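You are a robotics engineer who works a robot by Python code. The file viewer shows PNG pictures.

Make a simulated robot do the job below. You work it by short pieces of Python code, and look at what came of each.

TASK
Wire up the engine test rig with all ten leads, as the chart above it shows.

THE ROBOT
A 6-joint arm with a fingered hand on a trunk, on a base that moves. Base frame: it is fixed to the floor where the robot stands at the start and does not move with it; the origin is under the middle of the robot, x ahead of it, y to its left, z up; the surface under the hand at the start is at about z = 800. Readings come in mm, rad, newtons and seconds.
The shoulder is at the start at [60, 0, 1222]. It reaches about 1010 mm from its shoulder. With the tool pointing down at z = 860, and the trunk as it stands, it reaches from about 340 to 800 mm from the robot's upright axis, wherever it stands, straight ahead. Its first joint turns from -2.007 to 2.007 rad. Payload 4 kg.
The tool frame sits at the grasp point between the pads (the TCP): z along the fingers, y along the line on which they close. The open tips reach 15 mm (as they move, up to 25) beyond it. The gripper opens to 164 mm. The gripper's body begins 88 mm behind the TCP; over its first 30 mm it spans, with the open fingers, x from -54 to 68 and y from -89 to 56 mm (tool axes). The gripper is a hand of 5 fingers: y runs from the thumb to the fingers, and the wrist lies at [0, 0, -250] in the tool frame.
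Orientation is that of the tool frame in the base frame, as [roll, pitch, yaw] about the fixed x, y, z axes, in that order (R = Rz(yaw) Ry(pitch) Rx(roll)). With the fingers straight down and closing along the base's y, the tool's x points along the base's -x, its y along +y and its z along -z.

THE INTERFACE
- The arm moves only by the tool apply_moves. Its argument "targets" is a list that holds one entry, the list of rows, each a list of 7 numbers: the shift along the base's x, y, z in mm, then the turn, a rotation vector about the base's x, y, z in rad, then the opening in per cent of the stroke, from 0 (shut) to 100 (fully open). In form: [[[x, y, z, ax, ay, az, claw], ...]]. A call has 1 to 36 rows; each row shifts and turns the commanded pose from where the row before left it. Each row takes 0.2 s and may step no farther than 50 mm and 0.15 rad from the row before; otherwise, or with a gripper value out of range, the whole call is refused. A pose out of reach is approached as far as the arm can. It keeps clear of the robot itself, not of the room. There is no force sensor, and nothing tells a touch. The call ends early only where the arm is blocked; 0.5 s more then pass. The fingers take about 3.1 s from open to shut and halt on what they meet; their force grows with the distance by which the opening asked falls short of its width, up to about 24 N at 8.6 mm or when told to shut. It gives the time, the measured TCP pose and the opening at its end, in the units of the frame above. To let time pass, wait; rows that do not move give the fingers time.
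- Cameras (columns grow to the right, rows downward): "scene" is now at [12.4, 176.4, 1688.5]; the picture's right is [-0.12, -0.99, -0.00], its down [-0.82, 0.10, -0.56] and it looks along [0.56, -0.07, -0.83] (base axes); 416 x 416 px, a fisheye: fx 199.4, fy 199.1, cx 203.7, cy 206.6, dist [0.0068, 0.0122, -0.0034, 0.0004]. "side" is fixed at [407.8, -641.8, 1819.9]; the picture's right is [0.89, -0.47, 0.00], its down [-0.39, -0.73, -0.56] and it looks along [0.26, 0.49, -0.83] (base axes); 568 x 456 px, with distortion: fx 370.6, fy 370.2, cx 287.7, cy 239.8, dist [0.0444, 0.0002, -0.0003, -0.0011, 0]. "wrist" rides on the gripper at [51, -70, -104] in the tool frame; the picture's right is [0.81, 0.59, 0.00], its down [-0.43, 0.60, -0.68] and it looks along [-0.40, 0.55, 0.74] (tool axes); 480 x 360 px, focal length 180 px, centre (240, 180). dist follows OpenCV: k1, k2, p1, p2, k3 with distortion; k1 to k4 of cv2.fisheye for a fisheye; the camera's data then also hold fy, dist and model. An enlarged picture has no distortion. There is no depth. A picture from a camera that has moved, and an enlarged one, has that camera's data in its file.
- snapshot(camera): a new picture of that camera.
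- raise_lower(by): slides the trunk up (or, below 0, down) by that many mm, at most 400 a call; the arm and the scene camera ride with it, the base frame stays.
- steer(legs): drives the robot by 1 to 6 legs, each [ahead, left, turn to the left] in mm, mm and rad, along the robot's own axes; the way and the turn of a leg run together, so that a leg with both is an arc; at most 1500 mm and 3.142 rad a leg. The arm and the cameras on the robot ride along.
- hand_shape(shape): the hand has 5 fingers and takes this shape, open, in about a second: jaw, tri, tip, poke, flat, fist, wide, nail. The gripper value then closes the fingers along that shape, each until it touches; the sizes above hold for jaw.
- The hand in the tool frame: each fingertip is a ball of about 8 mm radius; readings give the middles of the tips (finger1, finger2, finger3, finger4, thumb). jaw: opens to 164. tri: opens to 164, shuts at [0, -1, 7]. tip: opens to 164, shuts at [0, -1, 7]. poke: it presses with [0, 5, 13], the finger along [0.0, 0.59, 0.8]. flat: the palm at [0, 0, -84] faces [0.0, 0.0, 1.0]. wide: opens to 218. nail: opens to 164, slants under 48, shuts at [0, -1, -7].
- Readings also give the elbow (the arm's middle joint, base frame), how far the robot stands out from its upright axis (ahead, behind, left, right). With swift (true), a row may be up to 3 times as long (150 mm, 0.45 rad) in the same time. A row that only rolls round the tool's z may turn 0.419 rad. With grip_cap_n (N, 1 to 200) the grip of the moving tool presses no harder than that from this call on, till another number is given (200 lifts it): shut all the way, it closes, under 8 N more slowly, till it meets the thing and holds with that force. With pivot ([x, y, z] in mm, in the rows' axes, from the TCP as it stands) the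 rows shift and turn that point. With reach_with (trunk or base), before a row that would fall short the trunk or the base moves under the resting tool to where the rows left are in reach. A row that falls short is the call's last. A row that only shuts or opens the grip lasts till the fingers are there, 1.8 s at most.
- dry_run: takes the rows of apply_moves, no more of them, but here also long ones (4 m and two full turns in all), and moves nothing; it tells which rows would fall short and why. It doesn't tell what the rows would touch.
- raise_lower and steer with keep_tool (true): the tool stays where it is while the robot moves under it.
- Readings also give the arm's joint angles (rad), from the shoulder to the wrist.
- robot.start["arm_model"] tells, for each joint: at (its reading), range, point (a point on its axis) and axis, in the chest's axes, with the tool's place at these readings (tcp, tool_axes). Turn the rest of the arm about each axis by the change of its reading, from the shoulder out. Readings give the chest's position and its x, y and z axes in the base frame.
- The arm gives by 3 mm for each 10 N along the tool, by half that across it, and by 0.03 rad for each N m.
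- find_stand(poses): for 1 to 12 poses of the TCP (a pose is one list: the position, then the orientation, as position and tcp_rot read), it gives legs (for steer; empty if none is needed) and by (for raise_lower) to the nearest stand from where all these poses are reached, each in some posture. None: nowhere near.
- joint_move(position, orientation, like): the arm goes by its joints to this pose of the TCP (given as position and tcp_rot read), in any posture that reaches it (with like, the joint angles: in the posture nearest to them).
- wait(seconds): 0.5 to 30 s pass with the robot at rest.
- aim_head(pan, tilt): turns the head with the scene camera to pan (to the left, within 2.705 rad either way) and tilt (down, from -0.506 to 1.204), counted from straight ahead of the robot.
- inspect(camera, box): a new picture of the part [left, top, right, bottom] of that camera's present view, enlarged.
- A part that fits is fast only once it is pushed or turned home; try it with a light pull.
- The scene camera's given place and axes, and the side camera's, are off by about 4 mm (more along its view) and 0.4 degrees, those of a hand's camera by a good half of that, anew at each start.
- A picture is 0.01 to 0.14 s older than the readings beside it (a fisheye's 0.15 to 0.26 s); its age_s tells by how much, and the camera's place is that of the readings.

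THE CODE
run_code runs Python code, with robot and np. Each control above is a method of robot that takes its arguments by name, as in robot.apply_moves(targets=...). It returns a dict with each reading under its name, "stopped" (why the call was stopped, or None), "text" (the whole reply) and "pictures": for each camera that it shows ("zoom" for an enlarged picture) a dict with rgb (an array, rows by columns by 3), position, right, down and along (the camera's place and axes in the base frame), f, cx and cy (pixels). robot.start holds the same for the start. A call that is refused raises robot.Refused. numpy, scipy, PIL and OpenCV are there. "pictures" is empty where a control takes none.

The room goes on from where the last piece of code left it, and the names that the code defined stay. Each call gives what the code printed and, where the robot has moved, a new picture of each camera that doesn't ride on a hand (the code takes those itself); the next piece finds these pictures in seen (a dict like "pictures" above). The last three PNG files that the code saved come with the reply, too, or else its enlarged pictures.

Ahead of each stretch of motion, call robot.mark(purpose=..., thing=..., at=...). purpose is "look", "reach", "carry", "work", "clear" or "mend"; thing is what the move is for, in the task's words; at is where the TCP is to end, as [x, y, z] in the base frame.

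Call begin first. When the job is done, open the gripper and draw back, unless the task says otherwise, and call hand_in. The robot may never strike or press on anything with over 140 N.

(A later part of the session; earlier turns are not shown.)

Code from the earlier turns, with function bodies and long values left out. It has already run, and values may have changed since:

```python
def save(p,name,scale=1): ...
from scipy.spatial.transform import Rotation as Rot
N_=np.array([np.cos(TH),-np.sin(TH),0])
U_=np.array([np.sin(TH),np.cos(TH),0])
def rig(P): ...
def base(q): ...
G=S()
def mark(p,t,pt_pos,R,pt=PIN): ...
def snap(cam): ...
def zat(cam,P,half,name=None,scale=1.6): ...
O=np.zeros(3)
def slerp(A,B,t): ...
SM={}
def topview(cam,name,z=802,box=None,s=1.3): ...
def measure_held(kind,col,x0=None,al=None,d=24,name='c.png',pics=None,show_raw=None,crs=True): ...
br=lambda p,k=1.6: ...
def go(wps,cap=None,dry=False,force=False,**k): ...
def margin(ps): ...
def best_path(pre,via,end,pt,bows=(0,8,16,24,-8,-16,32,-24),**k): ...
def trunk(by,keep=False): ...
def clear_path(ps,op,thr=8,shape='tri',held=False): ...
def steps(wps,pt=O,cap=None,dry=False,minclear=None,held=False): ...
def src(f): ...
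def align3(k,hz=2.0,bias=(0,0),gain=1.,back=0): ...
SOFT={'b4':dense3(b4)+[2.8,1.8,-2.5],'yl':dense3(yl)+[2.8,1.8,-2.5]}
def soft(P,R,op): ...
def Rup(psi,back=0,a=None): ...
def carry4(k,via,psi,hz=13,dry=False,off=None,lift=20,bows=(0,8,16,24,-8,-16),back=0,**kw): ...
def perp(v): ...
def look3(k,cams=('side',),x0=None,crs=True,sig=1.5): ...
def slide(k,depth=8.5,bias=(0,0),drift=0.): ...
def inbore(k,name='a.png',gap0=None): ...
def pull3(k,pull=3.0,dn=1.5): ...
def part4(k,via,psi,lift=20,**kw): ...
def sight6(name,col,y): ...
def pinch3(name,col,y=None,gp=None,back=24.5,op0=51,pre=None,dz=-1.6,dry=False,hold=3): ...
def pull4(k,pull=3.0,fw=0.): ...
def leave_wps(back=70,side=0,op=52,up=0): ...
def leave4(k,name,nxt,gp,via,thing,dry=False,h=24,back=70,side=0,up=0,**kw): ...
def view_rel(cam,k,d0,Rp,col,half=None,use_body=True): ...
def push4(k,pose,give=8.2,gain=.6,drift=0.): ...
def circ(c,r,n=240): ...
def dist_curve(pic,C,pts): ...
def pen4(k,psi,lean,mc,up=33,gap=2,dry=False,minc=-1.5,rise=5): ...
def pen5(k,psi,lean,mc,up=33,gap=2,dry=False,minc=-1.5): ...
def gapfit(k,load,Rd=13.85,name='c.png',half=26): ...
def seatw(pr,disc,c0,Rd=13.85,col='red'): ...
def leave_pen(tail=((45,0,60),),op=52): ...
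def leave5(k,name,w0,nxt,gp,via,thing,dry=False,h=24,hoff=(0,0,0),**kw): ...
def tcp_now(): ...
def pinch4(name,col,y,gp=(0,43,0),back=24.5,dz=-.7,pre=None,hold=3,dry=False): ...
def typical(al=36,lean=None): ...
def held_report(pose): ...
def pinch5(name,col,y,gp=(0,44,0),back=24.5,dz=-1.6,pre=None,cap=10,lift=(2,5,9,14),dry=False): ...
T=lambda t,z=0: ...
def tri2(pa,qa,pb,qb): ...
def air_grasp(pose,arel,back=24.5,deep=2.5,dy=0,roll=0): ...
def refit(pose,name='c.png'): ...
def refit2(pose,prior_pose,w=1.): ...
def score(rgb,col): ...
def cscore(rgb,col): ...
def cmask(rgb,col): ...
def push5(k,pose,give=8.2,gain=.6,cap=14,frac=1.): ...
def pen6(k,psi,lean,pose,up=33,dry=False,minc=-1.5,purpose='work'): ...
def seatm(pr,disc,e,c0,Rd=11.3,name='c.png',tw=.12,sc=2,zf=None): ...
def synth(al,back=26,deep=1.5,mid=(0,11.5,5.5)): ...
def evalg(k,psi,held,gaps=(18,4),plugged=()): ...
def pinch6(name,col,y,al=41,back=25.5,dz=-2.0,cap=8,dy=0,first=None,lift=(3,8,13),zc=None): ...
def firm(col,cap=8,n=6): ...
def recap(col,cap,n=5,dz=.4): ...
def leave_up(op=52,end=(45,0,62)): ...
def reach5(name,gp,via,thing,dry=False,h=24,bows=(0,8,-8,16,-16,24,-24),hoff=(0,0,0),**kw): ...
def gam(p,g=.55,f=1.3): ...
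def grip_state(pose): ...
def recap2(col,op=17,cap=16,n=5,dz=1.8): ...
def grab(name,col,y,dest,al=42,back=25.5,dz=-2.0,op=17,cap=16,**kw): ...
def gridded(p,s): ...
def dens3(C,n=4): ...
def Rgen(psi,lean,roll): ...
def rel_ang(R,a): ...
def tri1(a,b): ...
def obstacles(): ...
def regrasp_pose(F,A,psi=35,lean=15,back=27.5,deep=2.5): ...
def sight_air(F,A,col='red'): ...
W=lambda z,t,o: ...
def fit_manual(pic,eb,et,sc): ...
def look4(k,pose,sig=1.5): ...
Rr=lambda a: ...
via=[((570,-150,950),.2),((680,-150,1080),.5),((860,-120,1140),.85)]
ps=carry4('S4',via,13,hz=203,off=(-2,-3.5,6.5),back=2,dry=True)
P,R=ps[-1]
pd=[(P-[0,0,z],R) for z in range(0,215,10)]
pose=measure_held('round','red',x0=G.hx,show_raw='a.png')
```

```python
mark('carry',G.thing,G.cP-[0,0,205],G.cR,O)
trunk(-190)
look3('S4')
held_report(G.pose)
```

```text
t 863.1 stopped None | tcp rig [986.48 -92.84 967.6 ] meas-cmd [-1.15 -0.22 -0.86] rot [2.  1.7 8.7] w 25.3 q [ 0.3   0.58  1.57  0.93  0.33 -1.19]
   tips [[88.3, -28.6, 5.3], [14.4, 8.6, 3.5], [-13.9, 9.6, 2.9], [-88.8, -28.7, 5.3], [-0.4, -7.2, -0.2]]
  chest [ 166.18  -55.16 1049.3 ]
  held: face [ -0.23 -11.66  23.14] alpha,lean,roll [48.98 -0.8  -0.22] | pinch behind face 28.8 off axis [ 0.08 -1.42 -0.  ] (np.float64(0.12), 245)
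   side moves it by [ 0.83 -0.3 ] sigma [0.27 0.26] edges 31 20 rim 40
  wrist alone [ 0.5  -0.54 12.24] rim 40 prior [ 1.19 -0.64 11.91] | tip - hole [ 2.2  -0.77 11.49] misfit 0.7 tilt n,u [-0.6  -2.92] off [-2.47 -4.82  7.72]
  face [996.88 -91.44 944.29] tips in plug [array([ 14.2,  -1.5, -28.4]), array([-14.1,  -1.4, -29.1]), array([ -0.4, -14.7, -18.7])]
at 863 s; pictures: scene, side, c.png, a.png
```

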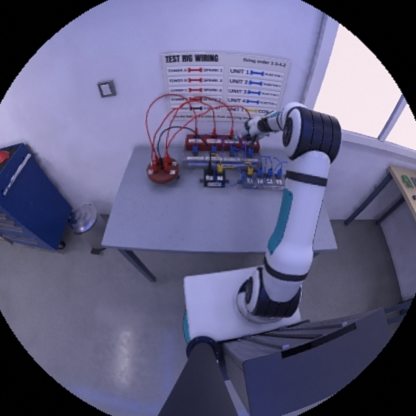

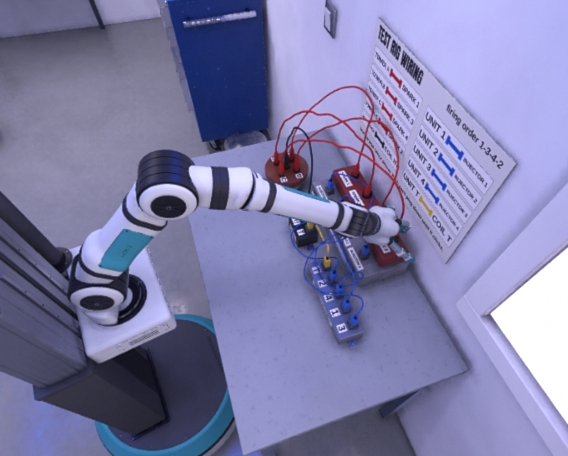

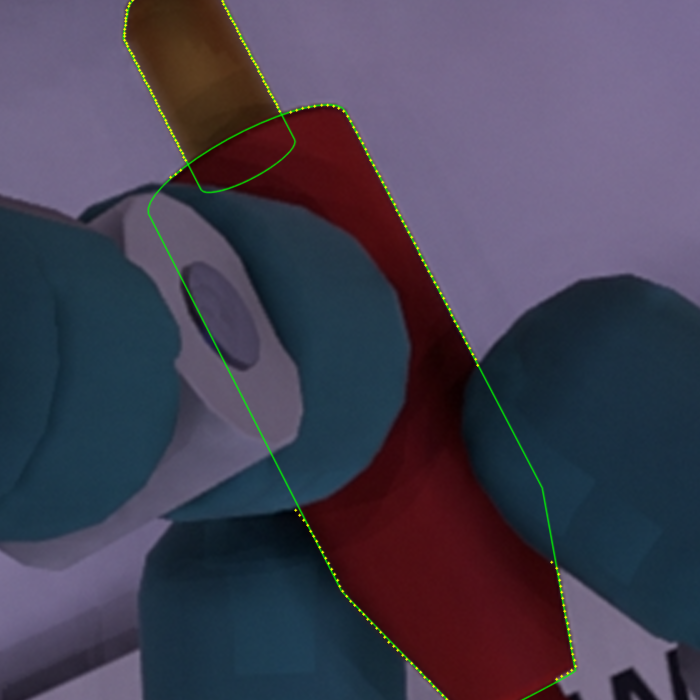

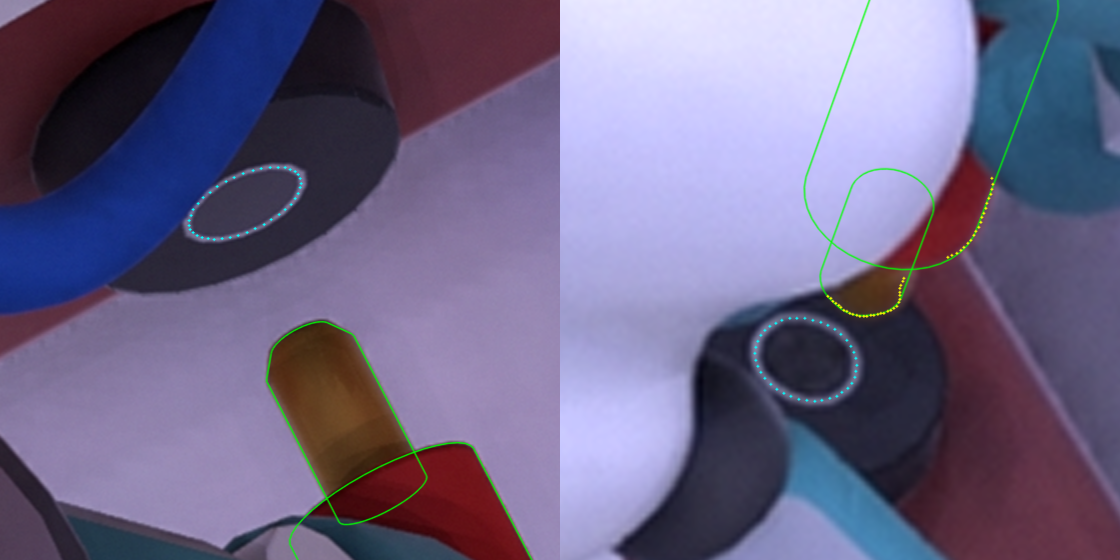

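```python
align3('S4',hz=3.5,gain=.8,back=2,bias=(-.3,0))
look3('S4',crs=False)
held_report(G.pose)
print([np.round(rig(l[1]-l[3]),1) for l in G.log[-3:]])
```

```text
t 863.7 stopped None | tcp rig [985.11 -94.47 960.7 ] meas-cmd [-0.77 -1.04  0.1 ] rot [ 0.9  1.6 12. ] w 25.3 q [ 0.31  0.59  1.55  0.96  0.36 -1.2 ]
   tips [[88.3, -28.6, 5.3], [14.4, 8.6, 3.5], [-13.9, 9.6, 2.9], [-88.8, -28.7, 5.3], [-0.4, -7.2, -0.2]]
  held: face [ -0.17 -11.79  22.95] alpha,lean,roll [49.35 -0.74 -0.1 ] | pinch behind face 28.7 off axis [ 0.05 -1.37  0.  ] (np.float64(0.08), 246)
   side moves it by [0. 0.] sigma [100. 100.] edges 0 3 rim -1
  wrist alone [0.77 0.49 3.54] rim 17 prior [-0.01  0.59  3.89] | tip - hole [-0.01  0.59  3.89] misfit 0.0 tilt n,u [-2.12 -0.68] off [-3.12 -5.44  7.36]
  face [994.41 -91.27 936.34] tips in plug [array([ 14.2,  -1.4, -28.3]), array([-14.1,  -1.3, -29.1]), array([ -0.4, -14.6, -18.6])]
[array([-1.4, -1.2, -0.6]), array([  -1.1,   -0.2, -190.9]), array([-0.8, -1. ,  0.1])]
at 864 s; pictures: scene, side, c.png, a.png
```

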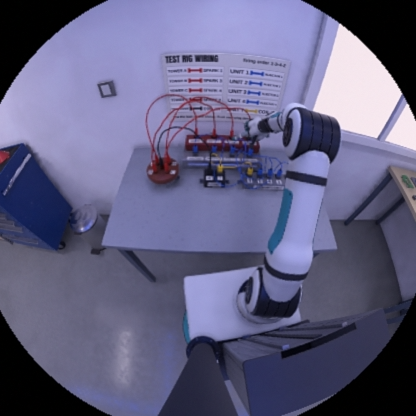

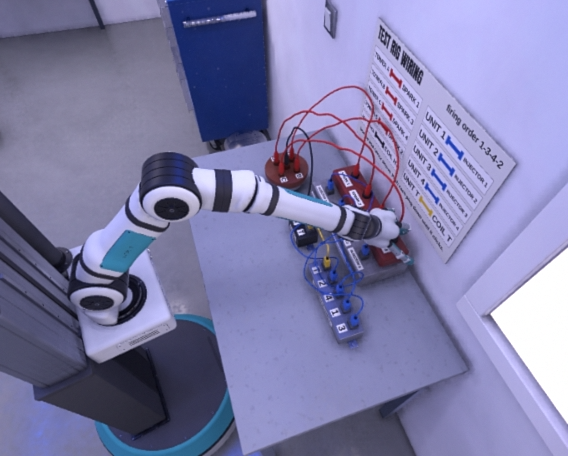

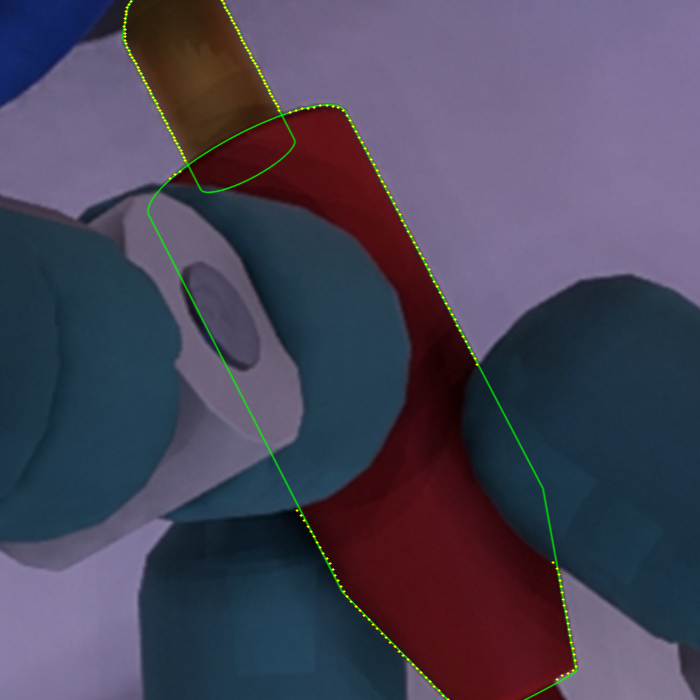

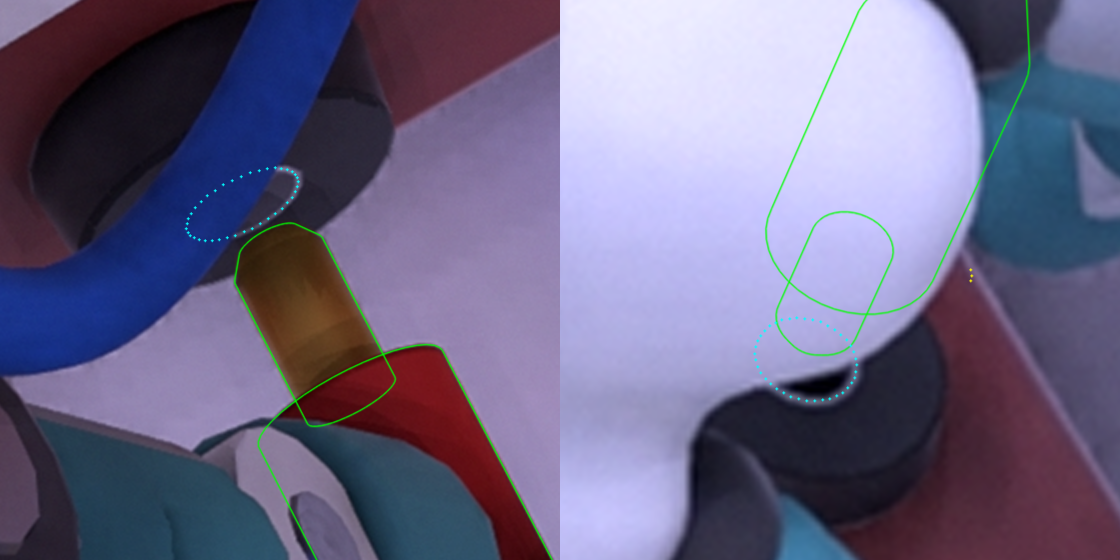

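```python
G.log=[l for l in G.log if abs((l[1]-l[3])[2])<50]
slide('S4',5,bias=(-.3,0)); print(G.mc0)
pose=inbore('S4'); held_report(pose)
print(tips_rig() if 'tips_rig' in globals() else '')
```

```text
t 864.8 stopped None | tcp rig [983.86 -93.55 953.4 ] meas-cmd [-1.74  0.46  1.69] rot [ 0.9  1.6 12. ] w 23.2 q [ 0.31  0.6   1.56  1.    0.35 -1.24]
   tips [[88.3, -28.6, 5.3], [14.4, 9.1, 3.7], [-14.1, 9.9, 3.1], [-88.8, -28.7, 5.3], [-0.4, -7.2, -0.2]]
  down 7.3 load 1.9
-0.22883604507933342
  held: face [ -0.25 -11.27  23.69] alpha,lean,roll [48.07 -1.29 -0.02] | pinch behind face 29.0 off axis [-0.25 -1.22  0.  ] (np.float64(0.14), 148)
  load 1.9 gap about 11.6 face-hole [1.14 0.31] tilt n,u [-0.75 -0.92] meas-cmd [-1.74  0.46  1.69]
  face [995.02 -91.73 927.33] tips in plug [array([ 14. ,  -1.3, -28.8]), array([-14.5,  -1.2, -29.2]), array([ -0.6, -15.1, -19. ])]
at 865 s; pictures: scene, side, c.png, a.png
```

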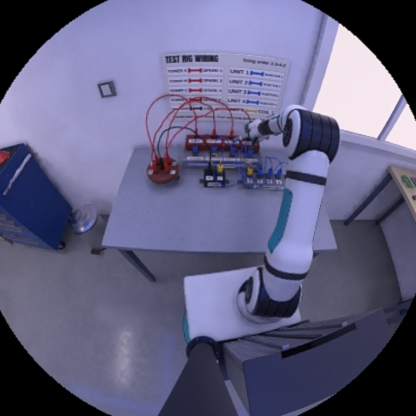

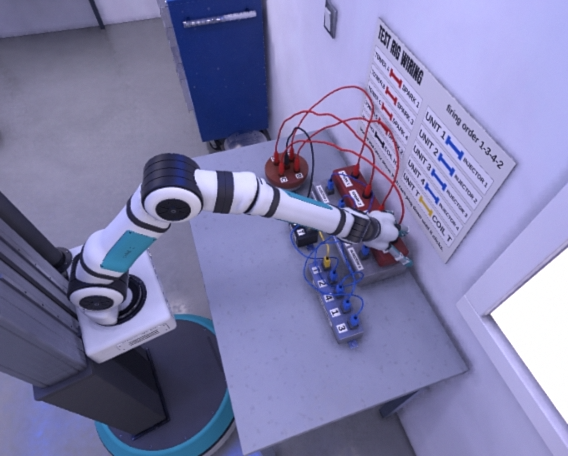

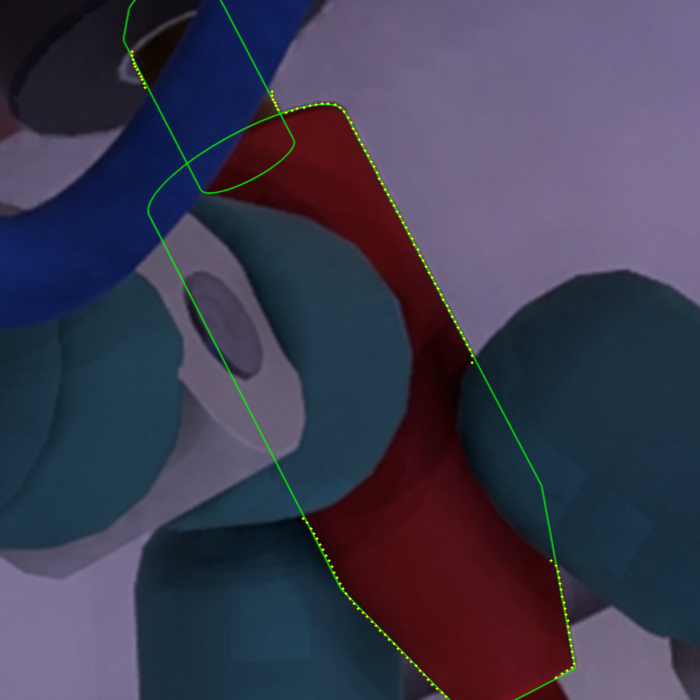

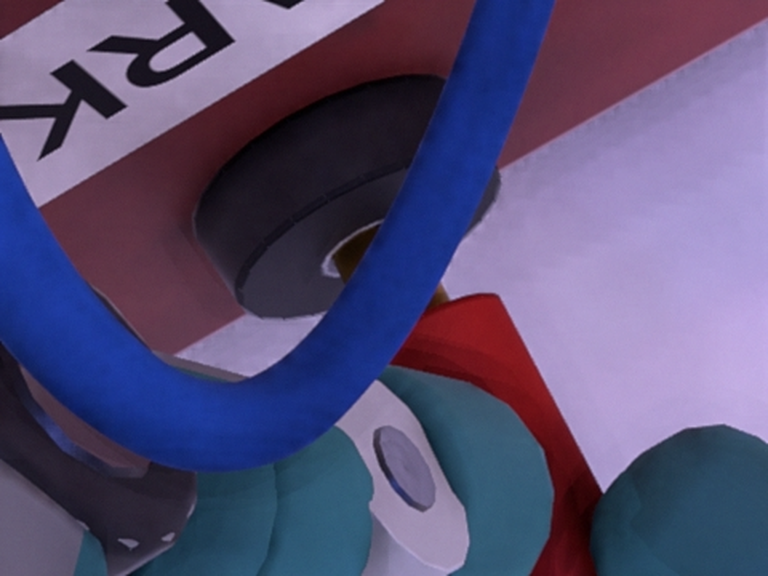

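```python
T=np.array([[88.3,-28.6,5.3],[14.4,9.1,3.7],[-14.1,9.9,3.1],[-88.8,-28.7,5.3],[-0.4,-7.2,-0.2]])
print(np.round(rig(T@G.R.T+G.P),1))
pinT=(T[1]+T[2])/2
def plan(dz,ang,roll=0):
    Rr=Rot.from_rotvec(U_*np.radians(ang)+N_*np.radians(roll)).as_matrix(); pin=G.cP+G.cR@pinT; R=Rr@G.cR; P=pin-[0,0,dz]-R@pinT
    return P,R
for ang in (0,4,8):
    P,R=plan(12,ang); print(ang,np.round(rig(T@R.T+P),1)[[0,3,4]].tolist()); clear_path([(P,R)],25,thr=10)
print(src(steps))
print(np.degrees(np.arccos(-G.R[2,2])))
save(br(zat('side',base([950,-60,930]),110),1.3),'s.png',1.4); save(br(snap('wrist'),1.3),'a.png',1.8)
```

```text
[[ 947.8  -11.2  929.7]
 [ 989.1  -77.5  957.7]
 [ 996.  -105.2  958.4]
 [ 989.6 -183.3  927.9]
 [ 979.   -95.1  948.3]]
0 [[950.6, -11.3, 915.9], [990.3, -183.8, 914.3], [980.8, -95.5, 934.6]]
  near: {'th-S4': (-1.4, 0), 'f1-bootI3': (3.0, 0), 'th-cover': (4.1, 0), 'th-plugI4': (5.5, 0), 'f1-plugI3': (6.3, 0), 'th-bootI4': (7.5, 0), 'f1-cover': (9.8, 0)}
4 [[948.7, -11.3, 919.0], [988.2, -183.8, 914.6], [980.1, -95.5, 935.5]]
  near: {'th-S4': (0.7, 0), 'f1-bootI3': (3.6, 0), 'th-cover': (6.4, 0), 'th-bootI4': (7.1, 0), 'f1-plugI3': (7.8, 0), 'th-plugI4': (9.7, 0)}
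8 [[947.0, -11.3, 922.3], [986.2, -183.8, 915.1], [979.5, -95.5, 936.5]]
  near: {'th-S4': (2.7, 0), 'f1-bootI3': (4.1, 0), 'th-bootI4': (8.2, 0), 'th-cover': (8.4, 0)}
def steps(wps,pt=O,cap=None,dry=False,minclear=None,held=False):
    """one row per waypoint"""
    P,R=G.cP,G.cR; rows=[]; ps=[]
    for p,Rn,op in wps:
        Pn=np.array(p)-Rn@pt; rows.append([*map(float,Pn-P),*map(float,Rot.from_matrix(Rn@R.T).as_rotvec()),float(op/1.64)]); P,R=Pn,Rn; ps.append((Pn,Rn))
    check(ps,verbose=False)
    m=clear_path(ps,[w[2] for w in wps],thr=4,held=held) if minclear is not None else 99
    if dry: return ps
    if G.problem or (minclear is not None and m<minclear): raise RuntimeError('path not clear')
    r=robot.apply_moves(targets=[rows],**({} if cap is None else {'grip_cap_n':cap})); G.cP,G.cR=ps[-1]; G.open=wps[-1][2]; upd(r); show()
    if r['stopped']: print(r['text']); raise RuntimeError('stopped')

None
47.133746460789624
at 865 s; pictures: s.png, a.png
```

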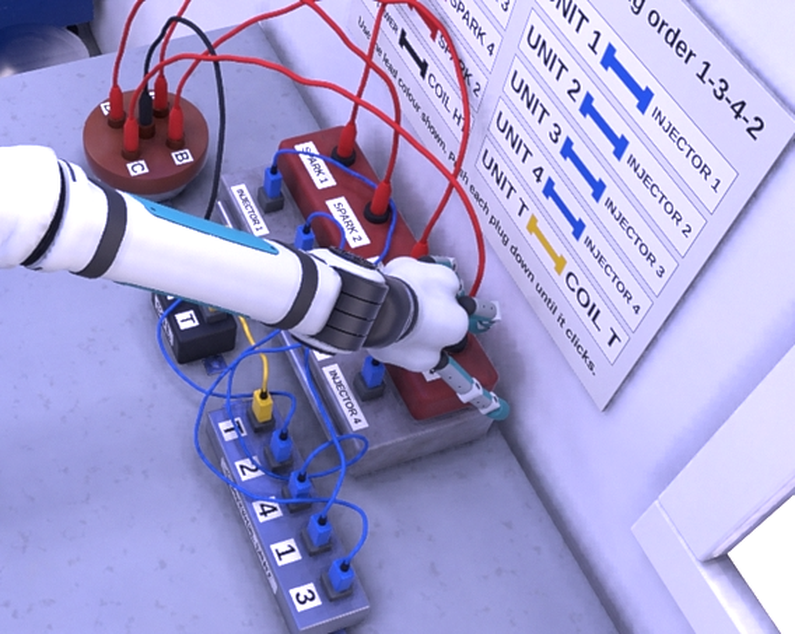

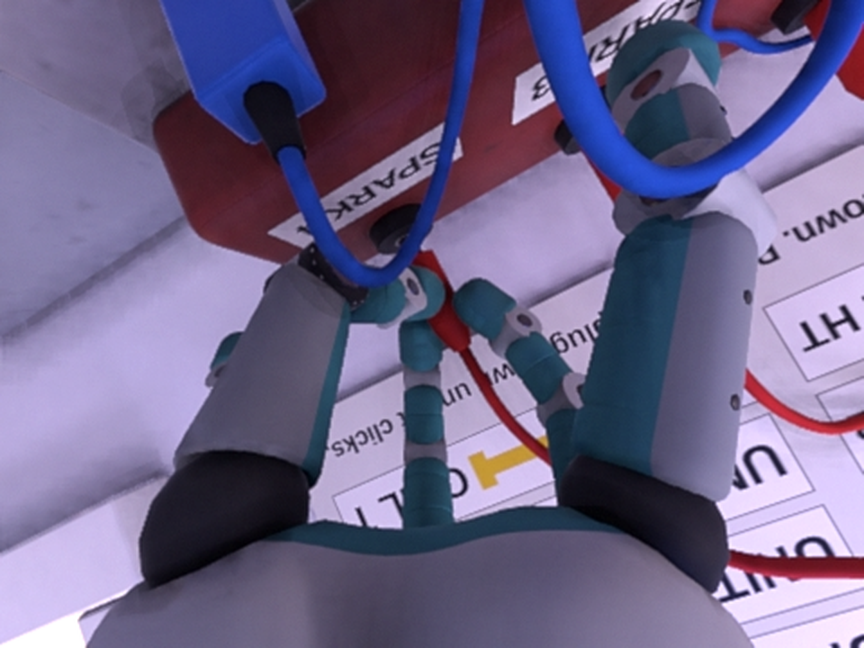

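```python
mark('work',G.thing,G.cP-[0,0,11],G.cR,O)
wp=[(*plan(dz,ang),3) for dz,ang in ((1.5,2.3),(3.5,4.6),(6,7))]
steps(wp,pt=O,cap=17)
pose=inbore('S4'); held_report(pose)
```

```text
t 865.7 stopped None | tcp rig [984.15 -95.43 950.  ] meas-cmd [-0.95 -1.41  3.2 ] rot [ 3.5 -2.  10.6] w 21.1 q [ 0.31  0.64  1.46  0.65  0.47 -0.87]
   tips [[88.3, -28.6, 5.3], [14.4, 7.1, 4.0], [-13.5, 8.5, 3.4], [-88.8, -28.7, 5.3], [-0.5, -3.2, -0.5]]
  held: face [-0.19 -9.49 25.48] alpha,lean,roll [42.91 -1.65  0.3 ] | pinch behind face 27.7 off axis [-0.17 -2.16 -0.  ] (np.float64(0.13), 161)
  load 3.4 gap about 7.0 face-hole [0.13 0.98] tilt n,u [-2.44  0.02] meas-cmd [-0.95 -1.41  3.2 ]
  face [994.01 -91.06 921.28] tips in plug [array([ 13.8,  -2.5, -27.4]), array([-14.1,  -1.8, -28. ]), array([ -1. , -13.1, -23.3])]
at 866 s; pictures: scene, side, c.png, a.png
```

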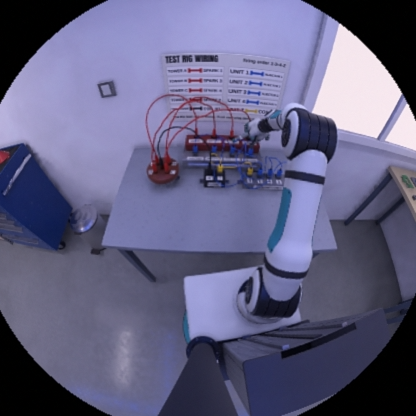

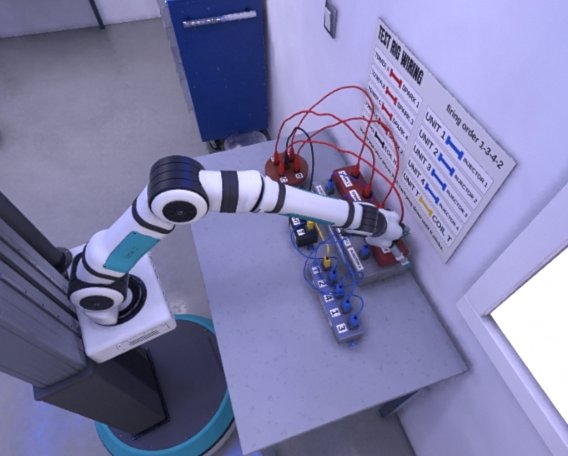

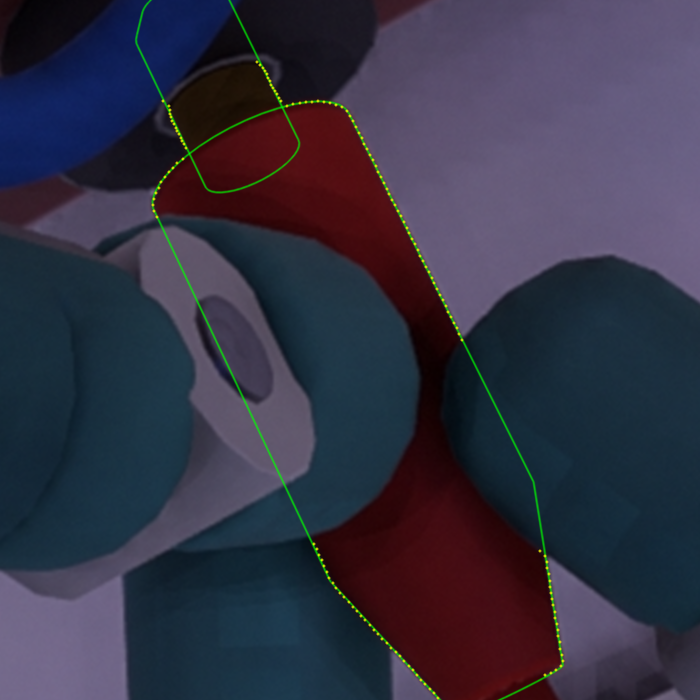

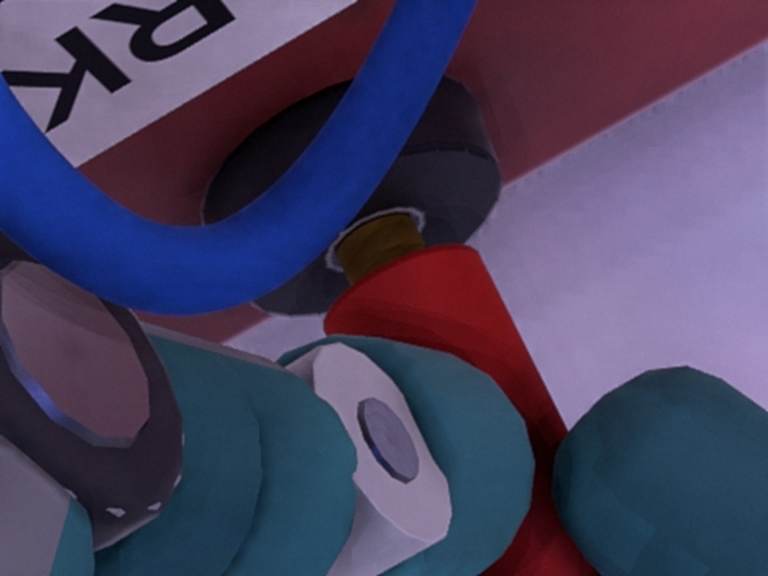

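```python
pose=push5('S4',pose,give=7.5,gain=.6,cap=17)
```

```text
t 867.1 stopped None | tcp rig [984.04 -94.74 941.5 ] meas-cmd [-0.42 -0.73  5.82] rot [-0.2 -3.9  9.6] w 20.4 q [ 0.3   0.64  1.47  0.67  0.45 -0.89]
   tips [[88.3, -28.6, 5.3], [13.5, 8.9, 3.8], [-13.5, 8.5, 3.4], [-88.8, -28.7, 5.3], [0.0, -3.1, -0.9]]
  asked 11.1 went down 8.5
  held: face [-0.38 -8.51 24.71] alpha,lean,roll [46.08 -0.56  0.08] | pinch behind face 27.0 off axis [ 0.11 -3.27 -0.  ] (np.float64(0.12), 110)
  load 6.0 gap about -0.2 face-hole [-0.18  0.72] tilt n,u [-5.66  0.13] meas-cmd [-0.42 -0.73  5.82]
  face [993.71 -91.32 911.39] tips in plug [array([ 13.6,  -3. , -27.2]), array([-13.4,  -3.5, -26.9]), array([  0.1, -14.7, -21.7])]
at 867 s; pictures: scene, side, c.png, a.png
```

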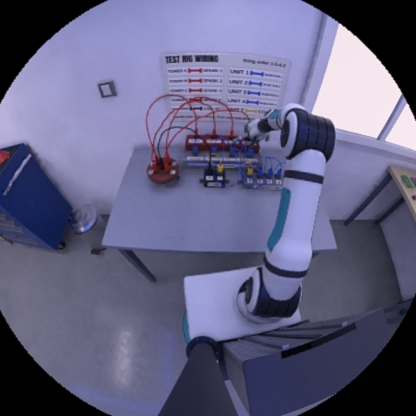

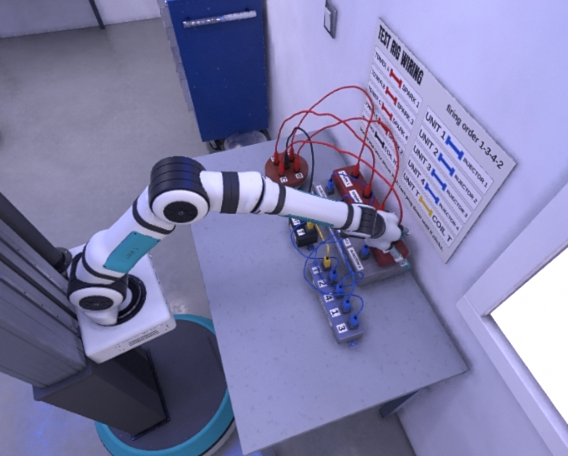

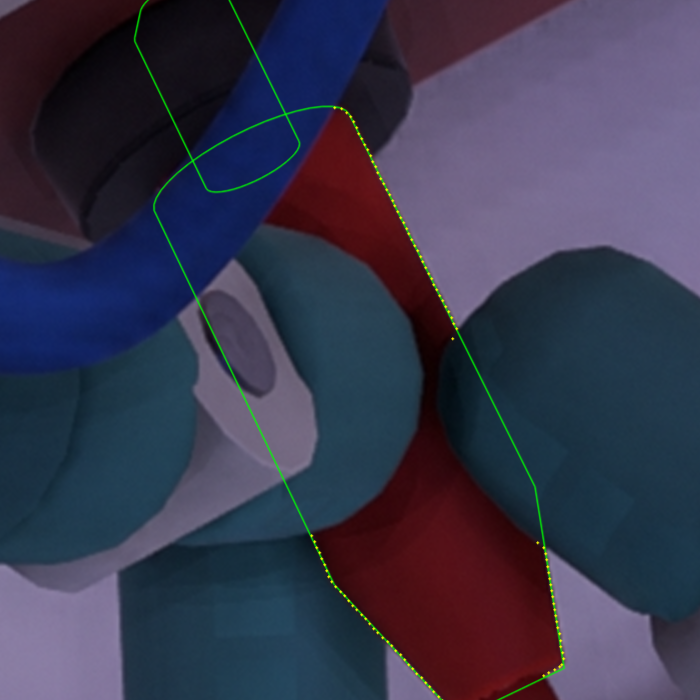

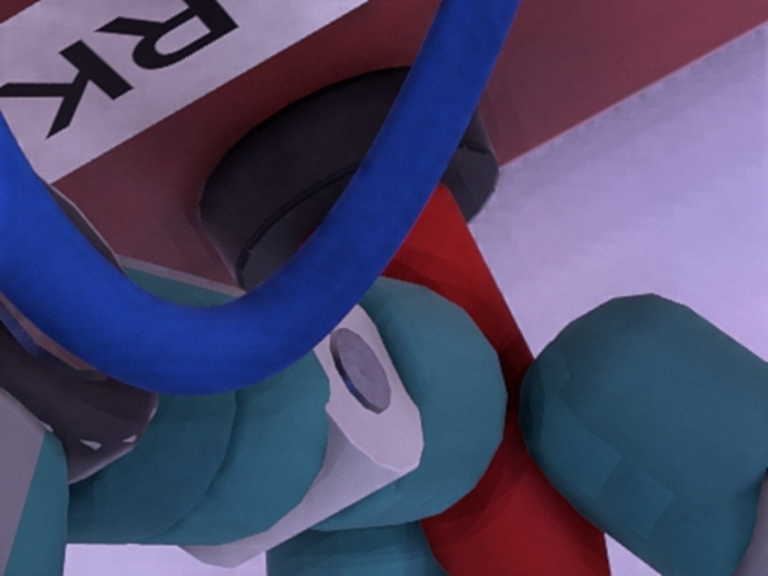

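```python
pull4('S4',pull=3.0)
```

```text
t 868.5 stopped None | tcp rig [982.61 -95.27 944.5 ] meas-cmd [-1.86 -1.25 -0.23] rot [ 1.4  6.8 10.9] w 19.4 q [ 0.3   0.64  1.47  0.64  0.47 -0.87]
   tips [[88.3, -28.6, 5.3], [13.3, 7.9, 4.5], [-14.1, 8.4, 3.7], [-88.8, -28.7, 5.3], [0.5, -4.2, 0.7]]
  came up 3.0, pull 0.0
  held: face [-1.35 -8.76 26.82] alpha,lean,roll [41.45 -2.19  0.28] | pinch behind face 28.2 off axis [-0.15 -2.36 -0.  ] (np.float64(0.15), 119)
  load 0.0 gap about 0.9 face-hole [0.91 0.16] tilt n,u [-1.39 -0.29] meas-cmd [-1.86 -1.25 -0.23]
at 869 s; pictures: scene, side, c.png, a.png, s.png
```

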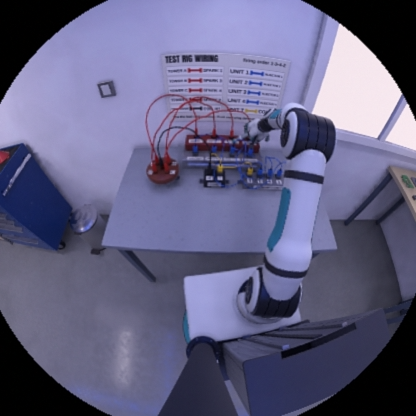

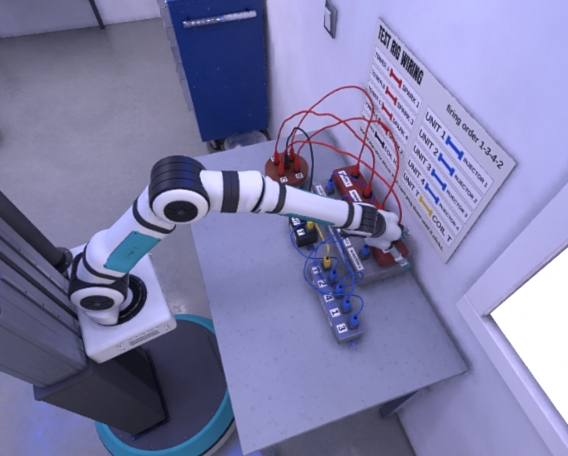

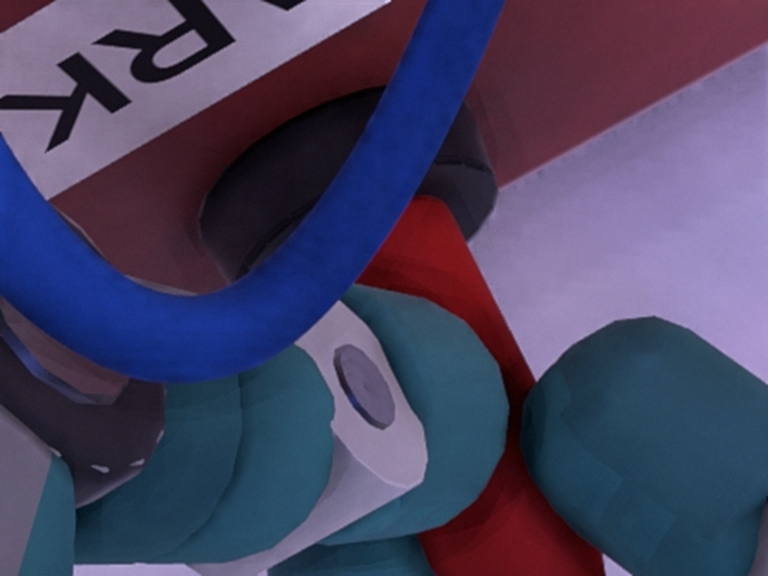

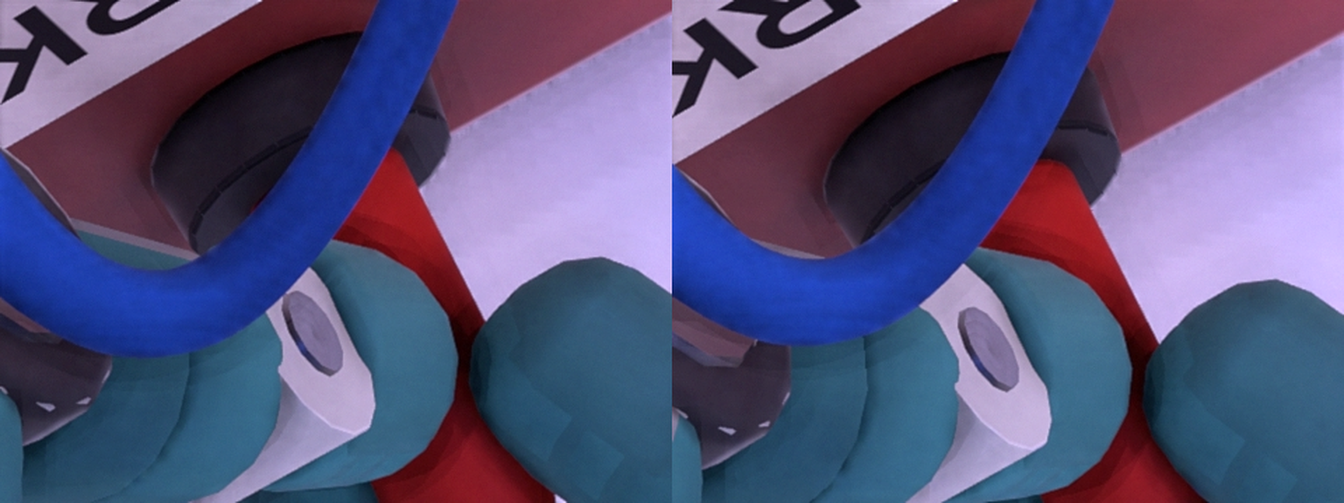

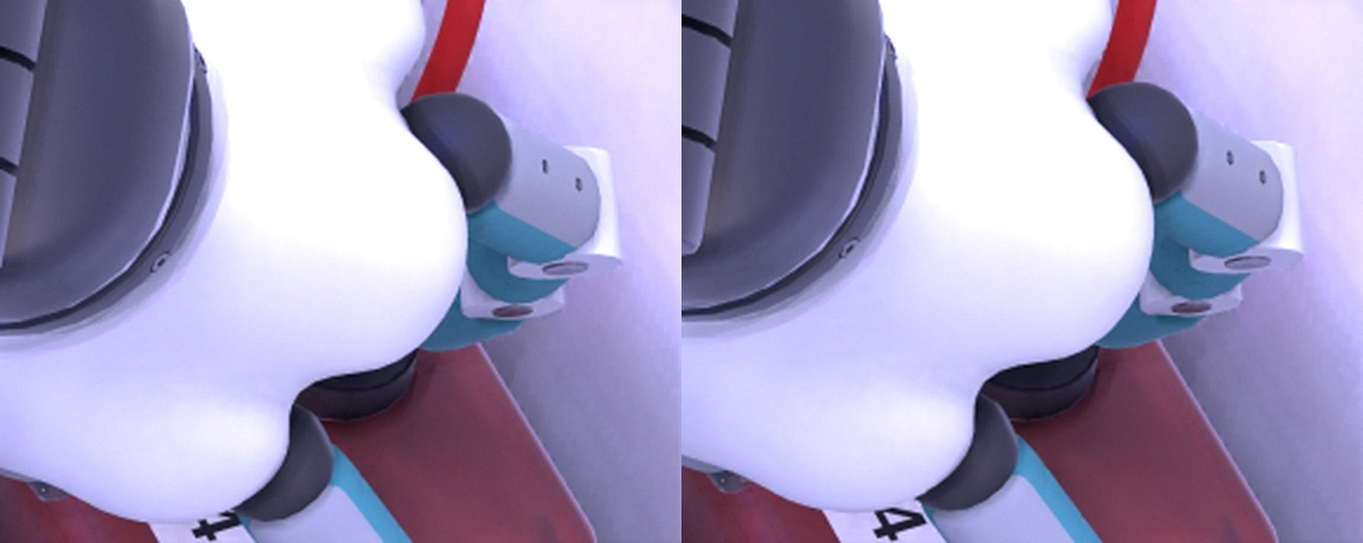

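```python
pull4('S4',pull=2.8); held_report(G.held if False else measure_held('round','red',x0=G.hx,name='d.png',crs=False))
```

```text
t 869.3 stopped None | tcp rig [982.56 -94.97 945.  ] meas-cmd [-1.9  -0.96 -2.53] rot [-0.   8.5 10. ] w 19.7 q [ 0.3   0.64  1.46  0.64  0.47 -0.86]
   tips [[88.3, -28.6, 5.3], [13.3, 7.9, 4.5], [-14.1, 8.4, 3.7], [-88.8, -28.7, 5.3], [0.1, -4.4, -0.3]]
  came up 0.5, pull 2.3
  held: face [-1.63 -9.02 27.12] alpha,lean,roll [40.5  -2.77  0.27] | pinch behind face 28.7 off axis [-0.16 -1.9   0.  ] (np.float64(0.14), 120)
  load -2.3 gap about 0.9 face-hole [ 0.92 -0.15] tilt n,u [-0.43 -0.71] meas-cmd [-1.9  -0.96 -2.53]
  held: face [-1.62 -9.05 27.11] alpha,lean,roll [40.63 -2.72  0.28] | pinch behind face 28.7 off axis [-0.15 -1.93  0.  ] (np.float64(0.15), 121)
  face [994.77 -92.18 920.89] tips in plug [array([ 13.6,  -1.9, -28.9]), array([-13.9,  -1.9, -28.5]), array([  0.5, -14.3, -23.9])]
at 869 s; pictures: scene, side, a.png, s.png, d.png
```

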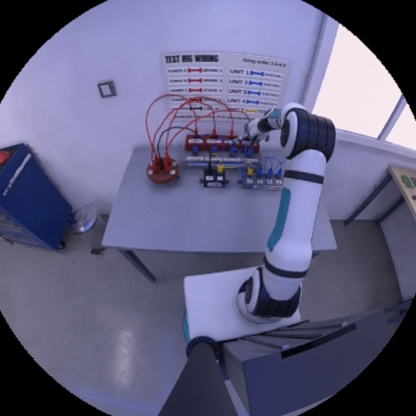

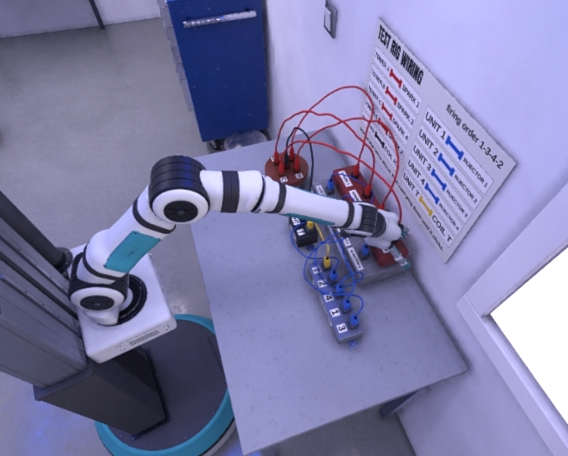

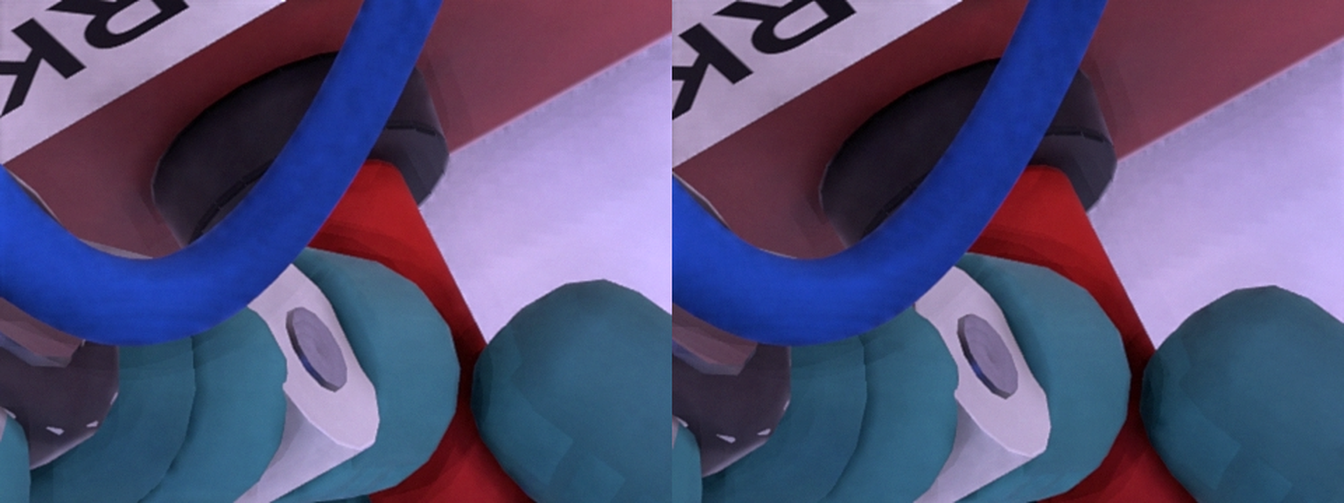

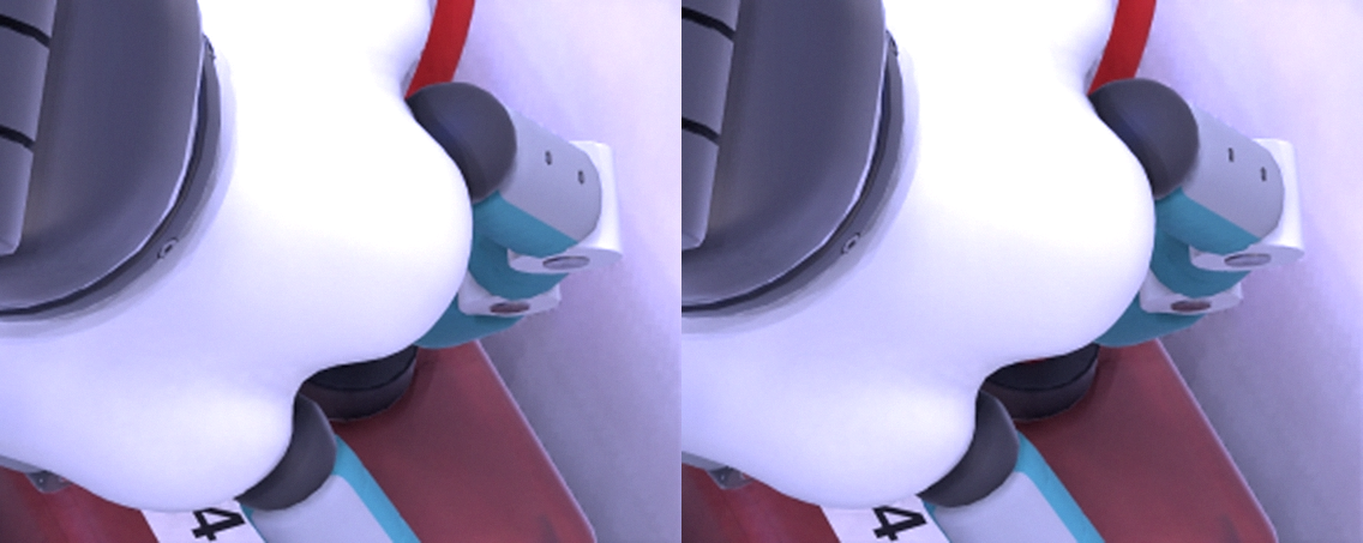

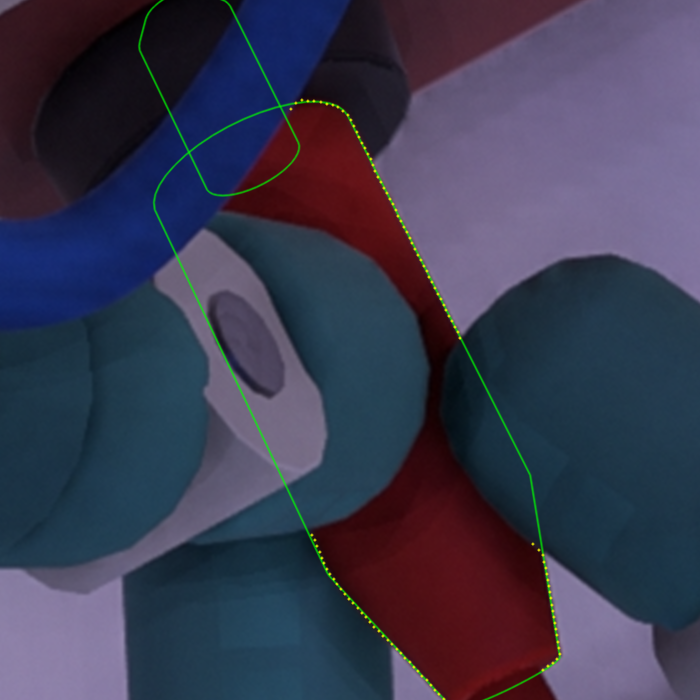

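```python
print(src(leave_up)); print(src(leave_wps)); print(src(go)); print(G.plugged); print({k:len(v) for k,v in SOFT.items()})
save(br(snap('wrist'),1.3),'a.png',2)
save(br(zat('scene',base([950,0,1000]),220),1.2),'s.png',1.5)
save(br(zat('side',base([950,-20,1000]),170),1.2),'t.png',1.5)
```

```text
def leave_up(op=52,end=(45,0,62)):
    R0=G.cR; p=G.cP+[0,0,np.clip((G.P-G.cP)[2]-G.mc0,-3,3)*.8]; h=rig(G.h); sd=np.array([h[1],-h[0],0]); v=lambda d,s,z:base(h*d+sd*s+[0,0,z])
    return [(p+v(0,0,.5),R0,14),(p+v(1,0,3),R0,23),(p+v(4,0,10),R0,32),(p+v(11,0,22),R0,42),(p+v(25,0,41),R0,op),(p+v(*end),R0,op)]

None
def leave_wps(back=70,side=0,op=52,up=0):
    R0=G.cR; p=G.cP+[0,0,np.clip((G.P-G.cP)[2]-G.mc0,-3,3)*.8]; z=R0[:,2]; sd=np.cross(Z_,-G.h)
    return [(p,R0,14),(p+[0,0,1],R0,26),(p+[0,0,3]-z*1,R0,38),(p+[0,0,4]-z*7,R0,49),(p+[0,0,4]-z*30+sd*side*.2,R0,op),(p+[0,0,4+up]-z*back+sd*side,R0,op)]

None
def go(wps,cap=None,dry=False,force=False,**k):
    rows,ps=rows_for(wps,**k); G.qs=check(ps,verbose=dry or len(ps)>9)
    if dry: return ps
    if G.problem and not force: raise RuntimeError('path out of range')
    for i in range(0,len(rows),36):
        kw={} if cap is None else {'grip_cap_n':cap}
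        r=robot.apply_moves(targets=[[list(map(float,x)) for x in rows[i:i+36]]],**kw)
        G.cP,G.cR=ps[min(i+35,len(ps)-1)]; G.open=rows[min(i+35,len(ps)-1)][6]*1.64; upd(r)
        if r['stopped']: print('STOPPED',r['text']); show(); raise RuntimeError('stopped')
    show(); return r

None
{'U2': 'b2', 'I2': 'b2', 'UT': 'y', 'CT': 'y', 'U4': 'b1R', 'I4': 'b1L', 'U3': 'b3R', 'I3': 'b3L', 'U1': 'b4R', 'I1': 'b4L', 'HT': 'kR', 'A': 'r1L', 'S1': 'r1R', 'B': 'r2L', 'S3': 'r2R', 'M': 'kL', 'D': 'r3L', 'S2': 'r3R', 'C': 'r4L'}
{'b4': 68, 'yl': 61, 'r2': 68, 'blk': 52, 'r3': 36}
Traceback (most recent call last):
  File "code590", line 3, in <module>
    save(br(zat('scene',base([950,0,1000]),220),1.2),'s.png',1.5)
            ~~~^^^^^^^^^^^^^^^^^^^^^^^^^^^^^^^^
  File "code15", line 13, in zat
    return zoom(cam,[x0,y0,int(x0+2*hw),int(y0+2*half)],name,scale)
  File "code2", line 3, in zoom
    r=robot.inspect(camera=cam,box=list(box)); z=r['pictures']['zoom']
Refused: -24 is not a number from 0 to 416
at 869 s; pictures: a.png
```

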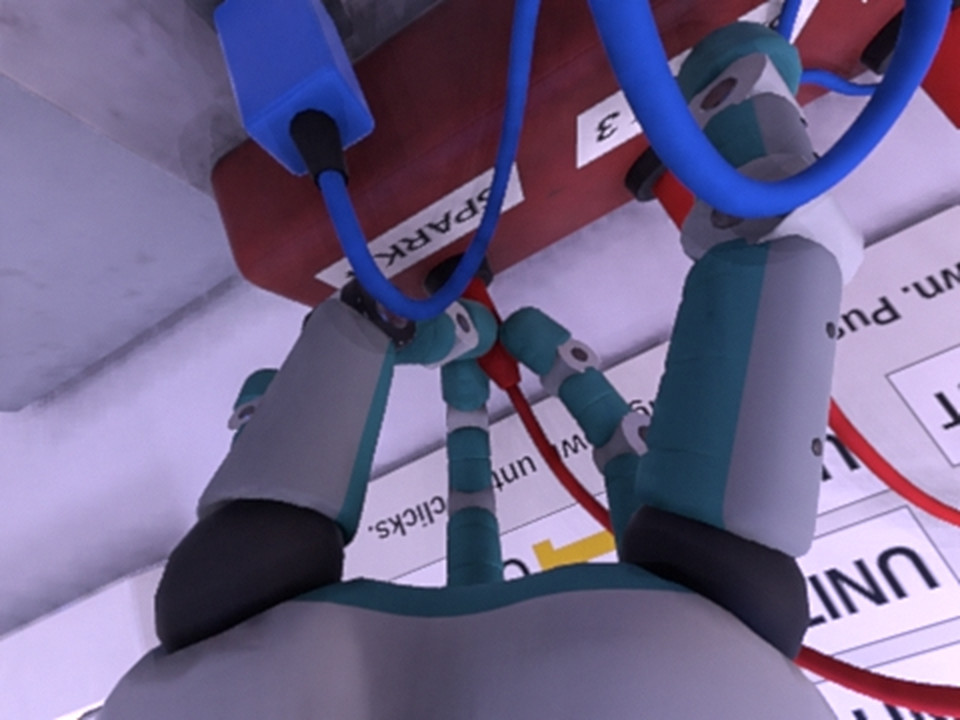

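```python
G.plugged['S4']='r4R'
w=leave_up()
R0=G.cR
Rend=Rot.from_rotvec(U_*np.radians(25)).as_matrix()@R0
w2=w+[(base([860,-130,1060]),slerp(R0,Rend,.2),52),(base([720,-150,1080]),slerp(R0,Rend,.6),52),(base([570,-150,1060]),Rend,52)]
ps=go(w2,pt=O,dry=True); print(margin(ps)); G.target=None
print([(i,soft(P,R,52)) for i,(P,R) in enumerate(ps) if soft(P,R,52)])
clear_path(ps[3:],52,thr=10)
print([np.round(rig(P)).tolist() for P,R in ps])
print(np.round(np.array(G.qs),2))
```

```text
PROBLEM [ 0.63 -0.32  2.23  0.3   1.1  -0.77] 7.762591580148161e-05
  rows 17 q end [ 0.63 -0.32  2.23  0.3   1.1  -0.77] min|J6| 0.45 max step 0.09
(np.float64(-0.008157713559339252), np.float64(0.45327086525419086), np.float64(0.09252588898266562))
[]
  near: {'f2-bootS4': (9.6, 0)}
[[984.0, -94.0, 946.0], [984.0, -94.0, 947.0], [982.0, -95.0, 953.0], [975.0, -96.0, 966.0], [960.0, -100.0, 987.0], [933.0, -106.0, 1014.0], [904.0, -117.0, 1038.0], [872.0, -128.0, 1056.0], [837.0, -134.0, 1066.0], [800.0, -139.0, 1073.0], [761.0, -144.0, 1078.0], [723.0, -150.0, 1080.0], [686.0, -153.0, 1079.0], [648.0, -154.0, 1075.0], [610.0, -153.0, 1069.0], [583.0, -151.0, 1063.0], [570.0, -150.0, 1060.0]]
[[ 0.3   0.64  1.47  0.64  0.45 -0.86]
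 [ 0.3   0.64  1.47  0.64  0.45 -0.86]
 [ 0.3   0.63  1.47  0.63  0.46 -0.85]
 [ 0.31  0.59  1.49  0.62  0.47 -0.84]
 [ 0.32  0.53  1.54  0.61  0.5  -0.83]
 [ 0.34  0.44  1.6   0.59  0.53 -0.82]
 [ 0.36  0.35  1.65  0.54  0.6  -0.78]
 [ 0.39  0.27  1.7   0.5   0.67 -0.76]
 [ 0.42  0.2   1.76  0.47  0.73 -0.75]
 [ 0.44  0.12  1.82  0.44  0.79 -0.73]
 [ 0.47  0.04  1.89  0.42  0.85 -0.73]
 [ 0.51 -0.03  1.95  0.39  0.91 -0.73]
 [ 0.54 -0.1   2.01  0.37  0.97 -0.74]
 [ 0.57 -0.17  2.08  0.35  1.02 -0.75]
 [ 0.6  -0.25  2.15  0.32  1.06 -0.75]
 [ 0.62 -0.3   2.21  0.31  1.09 -0.76]
 [ 0.63 -0.32  2.23  0.3   1.1  -0.77]]
at 869 s; pictures: none, as the robot has not moved
```

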